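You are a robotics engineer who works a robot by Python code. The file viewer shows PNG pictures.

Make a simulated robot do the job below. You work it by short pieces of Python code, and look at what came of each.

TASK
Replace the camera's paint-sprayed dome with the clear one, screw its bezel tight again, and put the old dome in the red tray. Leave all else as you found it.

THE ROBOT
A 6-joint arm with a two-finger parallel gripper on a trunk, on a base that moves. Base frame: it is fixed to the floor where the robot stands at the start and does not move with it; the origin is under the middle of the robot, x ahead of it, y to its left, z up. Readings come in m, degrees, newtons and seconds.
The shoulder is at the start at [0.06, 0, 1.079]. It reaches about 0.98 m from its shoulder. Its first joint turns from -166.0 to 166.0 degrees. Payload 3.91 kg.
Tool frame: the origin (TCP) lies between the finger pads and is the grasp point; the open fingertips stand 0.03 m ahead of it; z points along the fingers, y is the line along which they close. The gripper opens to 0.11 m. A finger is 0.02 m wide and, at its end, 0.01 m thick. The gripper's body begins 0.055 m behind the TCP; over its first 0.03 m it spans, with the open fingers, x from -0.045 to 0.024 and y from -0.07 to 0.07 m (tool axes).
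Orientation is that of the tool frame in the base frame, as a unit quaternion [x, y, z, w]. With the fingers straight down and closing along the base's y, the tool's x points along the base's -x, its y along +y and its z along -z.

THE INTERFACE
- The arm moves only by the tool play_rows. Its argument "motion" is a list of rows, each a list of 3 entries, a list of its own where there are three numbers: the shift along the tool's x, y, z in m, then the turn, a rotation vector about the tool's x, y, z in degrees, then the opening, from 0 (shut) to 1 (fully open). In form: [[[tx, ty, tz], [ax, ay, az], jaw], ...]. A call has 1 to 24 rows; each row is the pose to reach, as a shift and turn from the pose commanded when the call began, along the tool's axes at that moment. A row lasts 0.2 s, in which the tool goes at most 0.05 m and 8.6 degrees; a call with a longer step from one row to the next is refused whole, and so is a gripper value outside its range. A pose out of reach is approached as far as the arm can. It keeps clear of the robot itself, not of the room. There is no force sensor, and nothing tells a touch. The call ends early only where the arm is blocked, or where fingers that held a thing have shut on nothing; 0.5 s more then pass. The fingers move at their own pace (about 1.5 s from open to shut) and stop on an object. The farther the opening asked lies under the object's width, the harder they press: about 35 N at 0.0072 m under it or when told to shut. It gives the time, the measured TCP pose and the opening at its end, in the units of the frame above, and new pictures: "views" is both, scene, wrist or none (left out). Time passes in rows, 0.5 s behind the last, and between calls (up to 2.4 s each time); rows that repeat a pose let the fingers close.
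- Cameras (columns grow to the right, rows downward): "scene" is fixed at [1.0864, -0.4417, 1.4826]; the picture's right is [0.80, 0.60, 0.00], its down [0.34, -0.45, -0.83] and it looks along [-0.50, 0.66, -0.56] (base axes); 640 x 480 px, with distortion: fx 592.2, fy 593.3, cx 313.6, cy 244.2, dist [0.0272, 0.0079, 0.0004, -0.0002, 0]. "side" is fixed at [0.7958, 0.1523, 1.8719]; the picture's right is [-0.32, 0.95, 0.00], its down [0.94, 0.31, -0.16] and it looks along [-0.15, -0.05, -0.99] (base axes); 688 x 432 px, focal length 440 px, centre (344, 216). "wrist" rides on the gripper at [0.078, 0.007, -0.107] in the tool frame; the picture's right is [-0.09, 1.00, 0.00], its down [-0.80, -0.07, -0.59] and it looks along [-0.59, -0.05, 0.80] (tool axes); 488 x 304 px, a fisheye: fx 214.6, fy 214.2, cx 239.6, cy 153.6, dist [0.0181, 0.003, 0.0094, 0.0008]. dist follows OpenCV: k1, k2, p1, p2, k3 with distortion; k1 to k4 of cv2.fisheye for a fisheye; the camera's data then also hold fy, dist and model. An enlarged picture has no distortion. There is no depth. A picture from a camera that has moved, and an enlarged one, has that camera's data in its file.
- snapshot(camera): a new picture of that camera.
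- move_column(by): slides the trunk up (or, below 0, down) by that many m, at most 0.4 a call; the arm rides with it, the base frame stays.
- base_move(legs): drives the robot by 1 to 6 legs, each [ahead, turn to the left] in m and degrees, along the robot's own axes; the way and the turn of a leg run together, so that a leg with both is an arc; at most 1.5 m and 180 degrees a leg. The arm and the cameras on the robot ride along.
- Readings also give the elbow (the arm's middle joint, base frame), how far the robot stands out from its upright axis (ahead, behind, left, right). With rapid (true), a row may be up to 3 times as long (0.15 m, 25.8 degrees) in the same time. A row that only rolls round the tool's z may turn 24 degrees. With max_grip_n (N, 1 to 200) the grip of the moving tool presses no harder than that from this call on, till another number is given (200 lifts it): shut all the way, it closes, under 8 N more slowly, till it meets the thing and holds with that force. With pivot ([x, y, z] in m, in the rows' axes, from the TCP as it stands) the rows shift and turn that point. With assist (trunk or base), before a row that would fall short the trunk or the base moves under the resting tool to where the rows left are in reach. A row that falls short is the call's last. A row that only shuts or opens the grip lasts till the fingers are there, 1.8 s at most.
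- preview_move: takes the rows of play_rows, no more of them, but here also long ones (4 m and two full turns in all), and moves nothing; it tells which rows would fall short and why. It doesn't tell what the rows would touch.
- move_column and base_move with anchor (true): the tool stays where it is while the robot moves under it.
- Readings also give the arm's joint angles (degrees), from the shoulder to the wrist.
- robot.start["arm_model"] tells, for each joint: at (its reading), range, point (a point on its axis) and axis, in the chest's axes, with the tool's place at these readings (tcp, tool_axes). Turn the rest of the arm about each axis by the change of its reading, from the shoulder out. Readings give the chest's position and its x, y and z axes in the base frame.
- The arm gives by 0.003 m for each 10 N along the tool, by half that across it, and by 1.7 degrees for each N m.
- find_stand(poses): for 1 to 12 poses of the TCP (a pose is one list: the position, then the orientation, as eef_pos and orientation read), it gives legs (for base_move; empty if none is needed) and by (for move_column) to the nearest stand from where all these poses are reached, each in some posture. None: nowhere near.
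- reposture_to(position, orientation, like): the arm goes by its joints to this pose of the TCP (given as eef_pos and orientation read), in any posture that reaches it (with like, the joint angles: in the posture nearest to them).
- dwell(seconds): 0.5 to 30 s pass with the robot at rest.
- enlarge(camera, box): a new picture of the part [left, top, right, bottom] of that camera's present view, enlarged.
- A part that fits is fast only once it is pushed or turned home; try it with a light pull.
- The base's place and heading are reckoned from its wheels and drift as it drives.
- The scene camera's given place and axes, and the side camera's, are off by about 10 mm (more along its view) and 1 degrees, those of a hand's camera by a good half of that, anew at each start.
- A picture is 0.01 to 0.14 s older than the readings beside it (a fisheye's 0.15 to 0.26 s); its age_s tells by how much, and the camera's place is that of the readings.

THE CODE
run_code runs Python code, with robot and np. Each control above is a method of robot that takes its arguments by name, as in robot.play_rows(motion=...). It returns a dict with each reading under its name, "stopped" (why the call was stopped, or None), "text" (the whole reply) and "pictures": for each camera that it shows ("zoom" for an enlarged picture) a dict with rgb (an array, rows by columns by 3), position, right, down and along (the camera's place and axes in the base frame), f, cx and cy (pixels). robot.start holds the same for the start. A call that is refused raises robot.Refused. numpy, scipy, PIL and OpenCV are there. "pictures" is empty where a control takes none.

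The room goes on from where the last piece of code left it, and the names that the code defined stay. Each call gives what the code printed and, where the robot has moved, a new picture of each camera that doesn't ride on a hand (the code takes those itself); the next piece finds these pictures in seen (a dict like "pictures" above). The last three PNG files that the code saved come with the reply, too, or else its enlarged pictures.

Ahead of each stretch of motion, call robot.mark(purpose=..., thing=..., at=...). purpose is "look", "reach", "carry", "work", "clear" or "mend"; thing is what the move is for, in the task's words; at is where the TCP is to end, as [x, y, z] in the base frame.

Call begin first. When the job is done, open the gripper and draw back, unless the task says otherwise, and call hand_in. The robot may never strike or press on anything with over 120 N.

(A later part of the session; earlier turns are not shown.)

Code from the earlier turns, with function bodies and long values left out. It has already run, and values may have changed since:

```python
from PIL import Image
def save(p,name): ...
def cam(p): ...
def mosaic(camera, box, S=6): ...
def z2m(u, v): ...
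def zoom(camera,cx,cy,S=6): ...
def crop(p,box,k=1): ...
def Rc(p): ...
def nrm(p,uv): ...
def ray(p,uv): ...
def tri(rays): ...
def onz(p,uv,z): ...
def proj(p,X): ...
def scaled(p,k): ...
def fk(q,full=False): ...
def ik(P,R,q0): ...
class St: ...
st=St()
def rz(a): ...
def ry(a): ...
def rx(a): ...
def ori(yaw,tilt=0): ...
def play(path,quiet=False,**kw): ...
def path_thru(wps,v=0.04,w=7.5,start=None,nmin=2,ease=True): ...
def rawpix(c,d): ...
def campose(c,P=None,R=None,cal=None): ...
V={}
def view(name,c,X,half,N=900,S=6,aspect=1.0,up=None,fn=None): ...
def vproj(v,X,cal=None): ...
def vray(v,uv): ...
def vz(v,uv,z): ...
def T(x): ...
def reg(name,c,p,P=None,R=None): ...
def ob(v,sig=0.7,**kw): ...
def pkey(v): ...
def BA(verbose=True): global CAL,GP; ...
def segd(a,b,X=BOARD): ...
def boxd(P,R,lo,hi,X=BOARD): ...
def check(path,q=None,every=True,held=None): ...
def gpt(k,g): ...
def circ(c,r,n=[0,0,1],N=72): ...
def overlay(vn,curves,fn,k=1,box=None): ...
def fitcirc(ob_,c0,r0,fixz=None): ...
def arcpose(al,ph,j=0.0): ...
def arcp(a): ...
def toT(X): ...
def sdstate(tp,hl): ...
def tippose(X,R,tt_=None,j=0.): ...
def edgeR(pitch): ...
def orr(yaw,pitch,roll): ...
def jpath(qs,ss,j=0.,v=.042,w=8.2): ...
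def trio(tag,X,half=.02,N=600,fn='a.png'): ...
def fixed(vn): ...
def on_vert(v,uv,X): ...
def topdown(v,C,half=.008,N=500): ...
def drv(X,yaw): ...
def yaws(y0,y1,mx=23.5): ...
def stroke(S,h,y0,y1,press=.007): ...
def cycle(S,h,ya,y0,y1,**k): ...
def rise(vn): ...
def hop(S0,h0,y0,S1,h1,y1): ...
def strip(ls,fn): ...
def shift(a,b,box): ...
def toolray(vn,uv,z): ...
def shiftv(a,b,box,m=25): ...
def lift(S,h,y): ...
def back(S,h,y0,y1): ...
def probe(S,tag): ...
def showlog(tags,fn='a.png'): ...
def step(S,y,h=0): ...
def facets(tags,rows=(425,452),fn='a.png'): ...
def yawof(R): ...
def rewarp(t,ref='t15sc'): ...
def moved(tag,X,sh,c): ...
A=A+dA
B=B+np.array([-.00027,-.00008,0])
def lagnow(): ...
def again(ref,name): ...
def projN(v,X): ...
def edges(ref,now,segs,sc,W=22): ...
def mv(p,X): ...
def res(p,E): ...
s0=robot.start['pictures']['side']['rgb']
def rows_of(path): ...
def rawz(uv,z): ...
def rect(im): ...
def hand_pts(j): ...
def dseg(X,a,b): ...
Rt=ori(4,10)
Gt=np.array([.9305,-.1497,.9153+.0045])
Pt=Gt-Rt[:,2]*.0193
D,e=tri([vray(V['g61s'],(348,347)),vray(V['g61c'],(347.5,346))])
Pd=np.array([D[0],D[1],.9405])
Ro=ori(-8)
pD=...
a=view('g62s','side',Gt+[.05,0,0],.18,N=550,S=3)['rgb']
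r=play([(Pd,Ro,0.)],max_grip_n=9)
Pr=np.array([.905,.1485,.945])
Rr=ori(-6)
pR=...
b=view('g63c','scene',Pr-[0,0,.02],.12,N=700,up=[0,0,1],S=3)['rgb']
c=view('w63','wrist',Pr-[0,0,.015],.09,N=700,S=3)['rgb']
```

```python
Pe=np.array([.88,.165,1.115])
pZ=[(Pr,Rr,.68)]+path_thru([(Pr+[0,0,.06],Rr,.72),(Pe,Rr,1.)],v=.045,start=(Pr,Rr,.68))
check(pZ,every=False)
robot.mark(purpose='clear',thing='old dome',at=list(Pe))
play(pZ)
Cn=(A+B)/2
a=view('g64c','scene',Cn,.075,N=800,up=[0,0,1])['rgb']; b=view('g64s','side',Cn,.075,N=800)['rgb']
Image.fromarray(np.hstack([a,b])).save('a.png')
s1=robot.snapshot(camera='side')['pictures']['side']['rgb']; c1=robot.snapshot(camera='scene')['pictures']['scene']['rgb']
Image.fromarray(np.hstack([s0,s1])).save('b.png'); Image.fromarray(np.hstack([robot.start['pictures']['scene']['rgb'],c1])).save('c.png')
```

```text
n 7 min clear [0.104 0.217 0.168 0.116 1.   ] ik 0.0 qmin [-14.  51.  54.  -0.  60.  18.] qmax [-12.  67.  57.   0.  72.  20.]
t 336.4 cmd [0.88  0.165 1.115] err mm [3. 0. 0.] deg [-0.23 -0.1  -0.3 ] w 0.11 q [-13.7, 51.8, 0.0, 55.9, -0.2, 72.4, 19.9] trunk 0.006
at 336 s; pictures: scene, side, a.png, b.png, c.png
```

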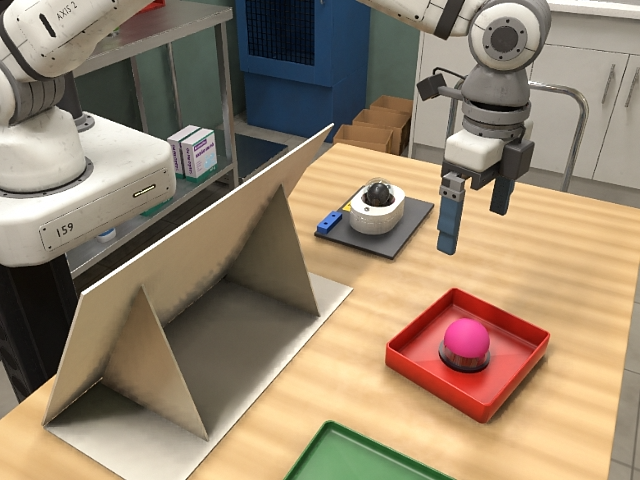

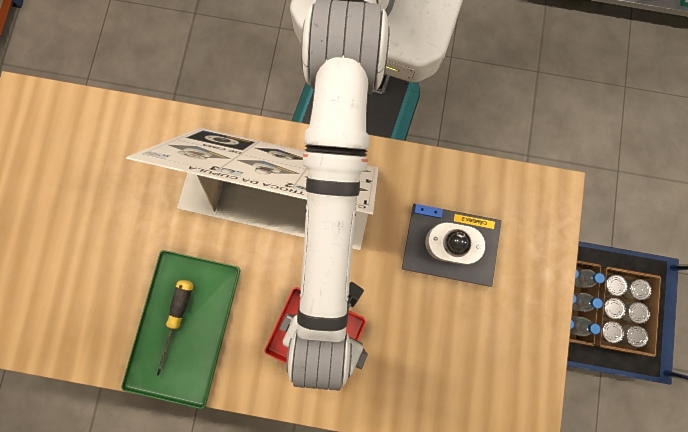

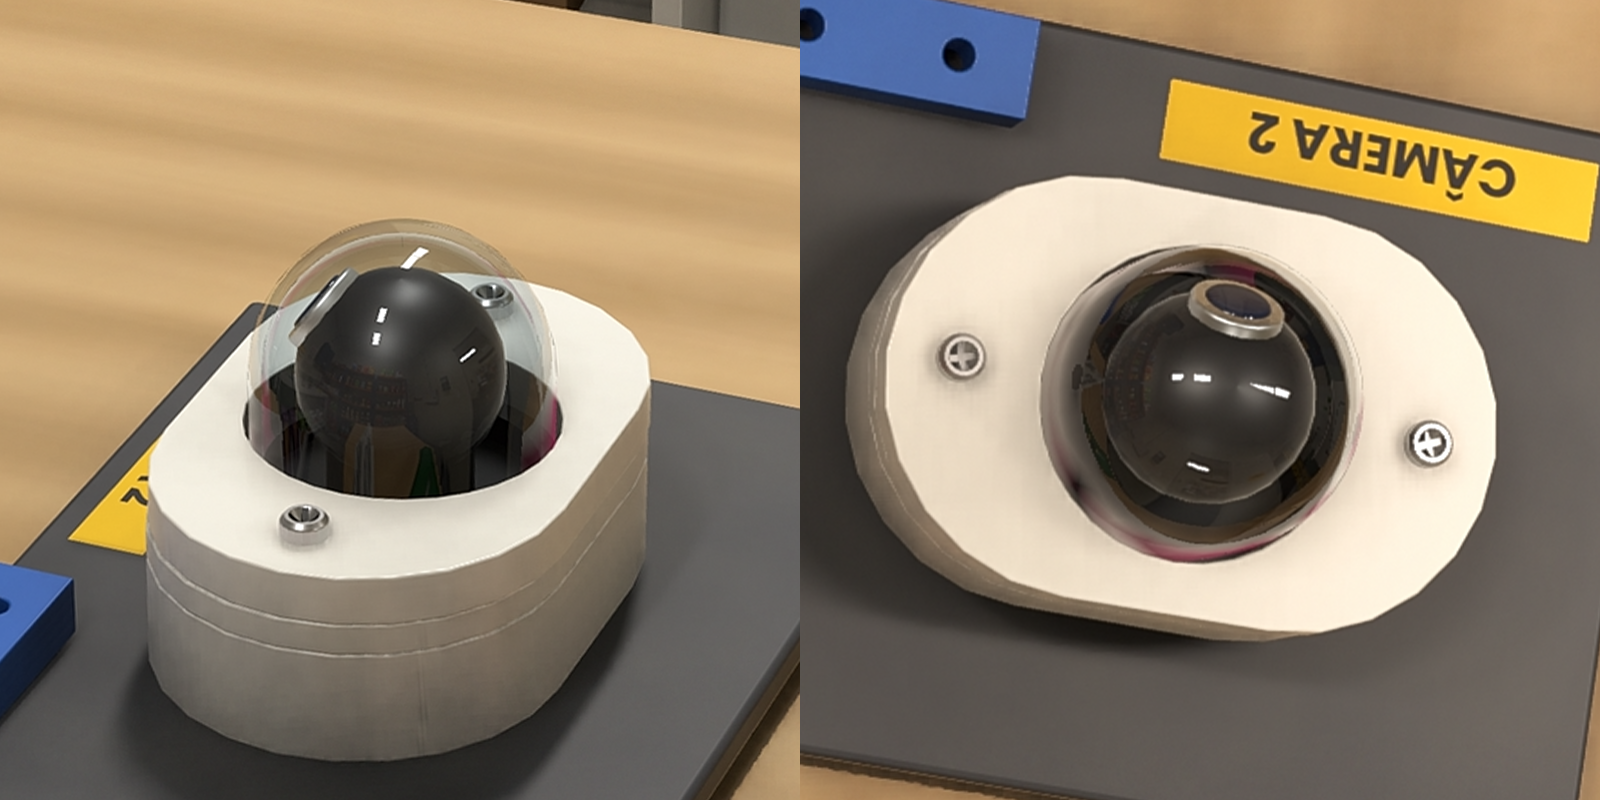

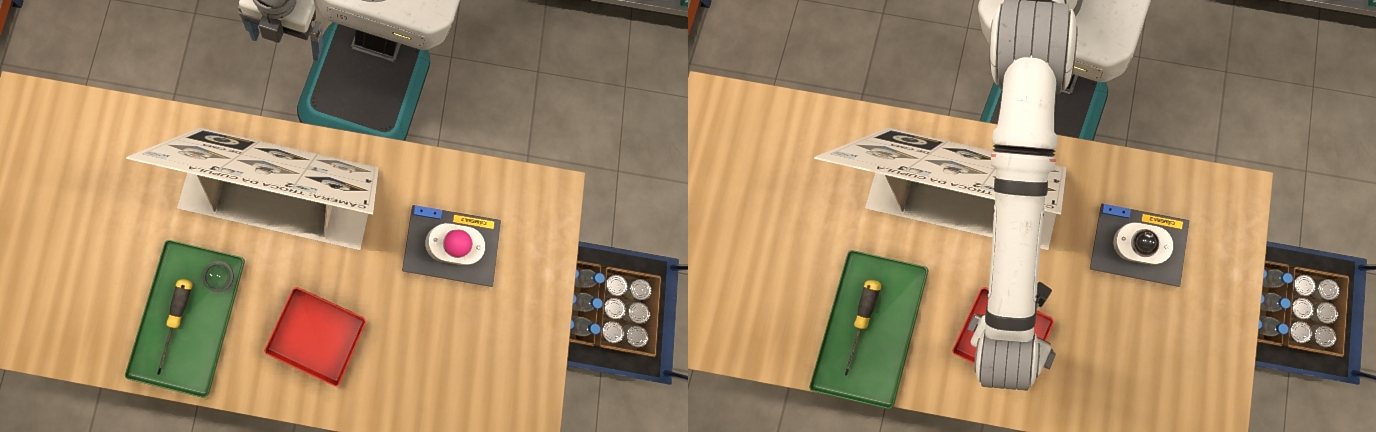

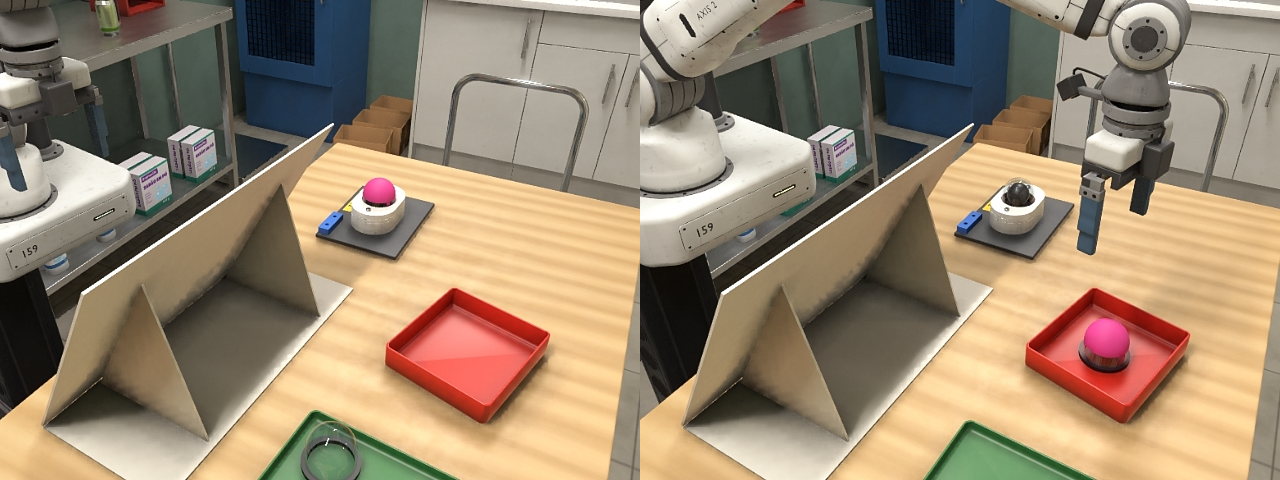

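Request:
hand_in()

```text
Handed in.
```

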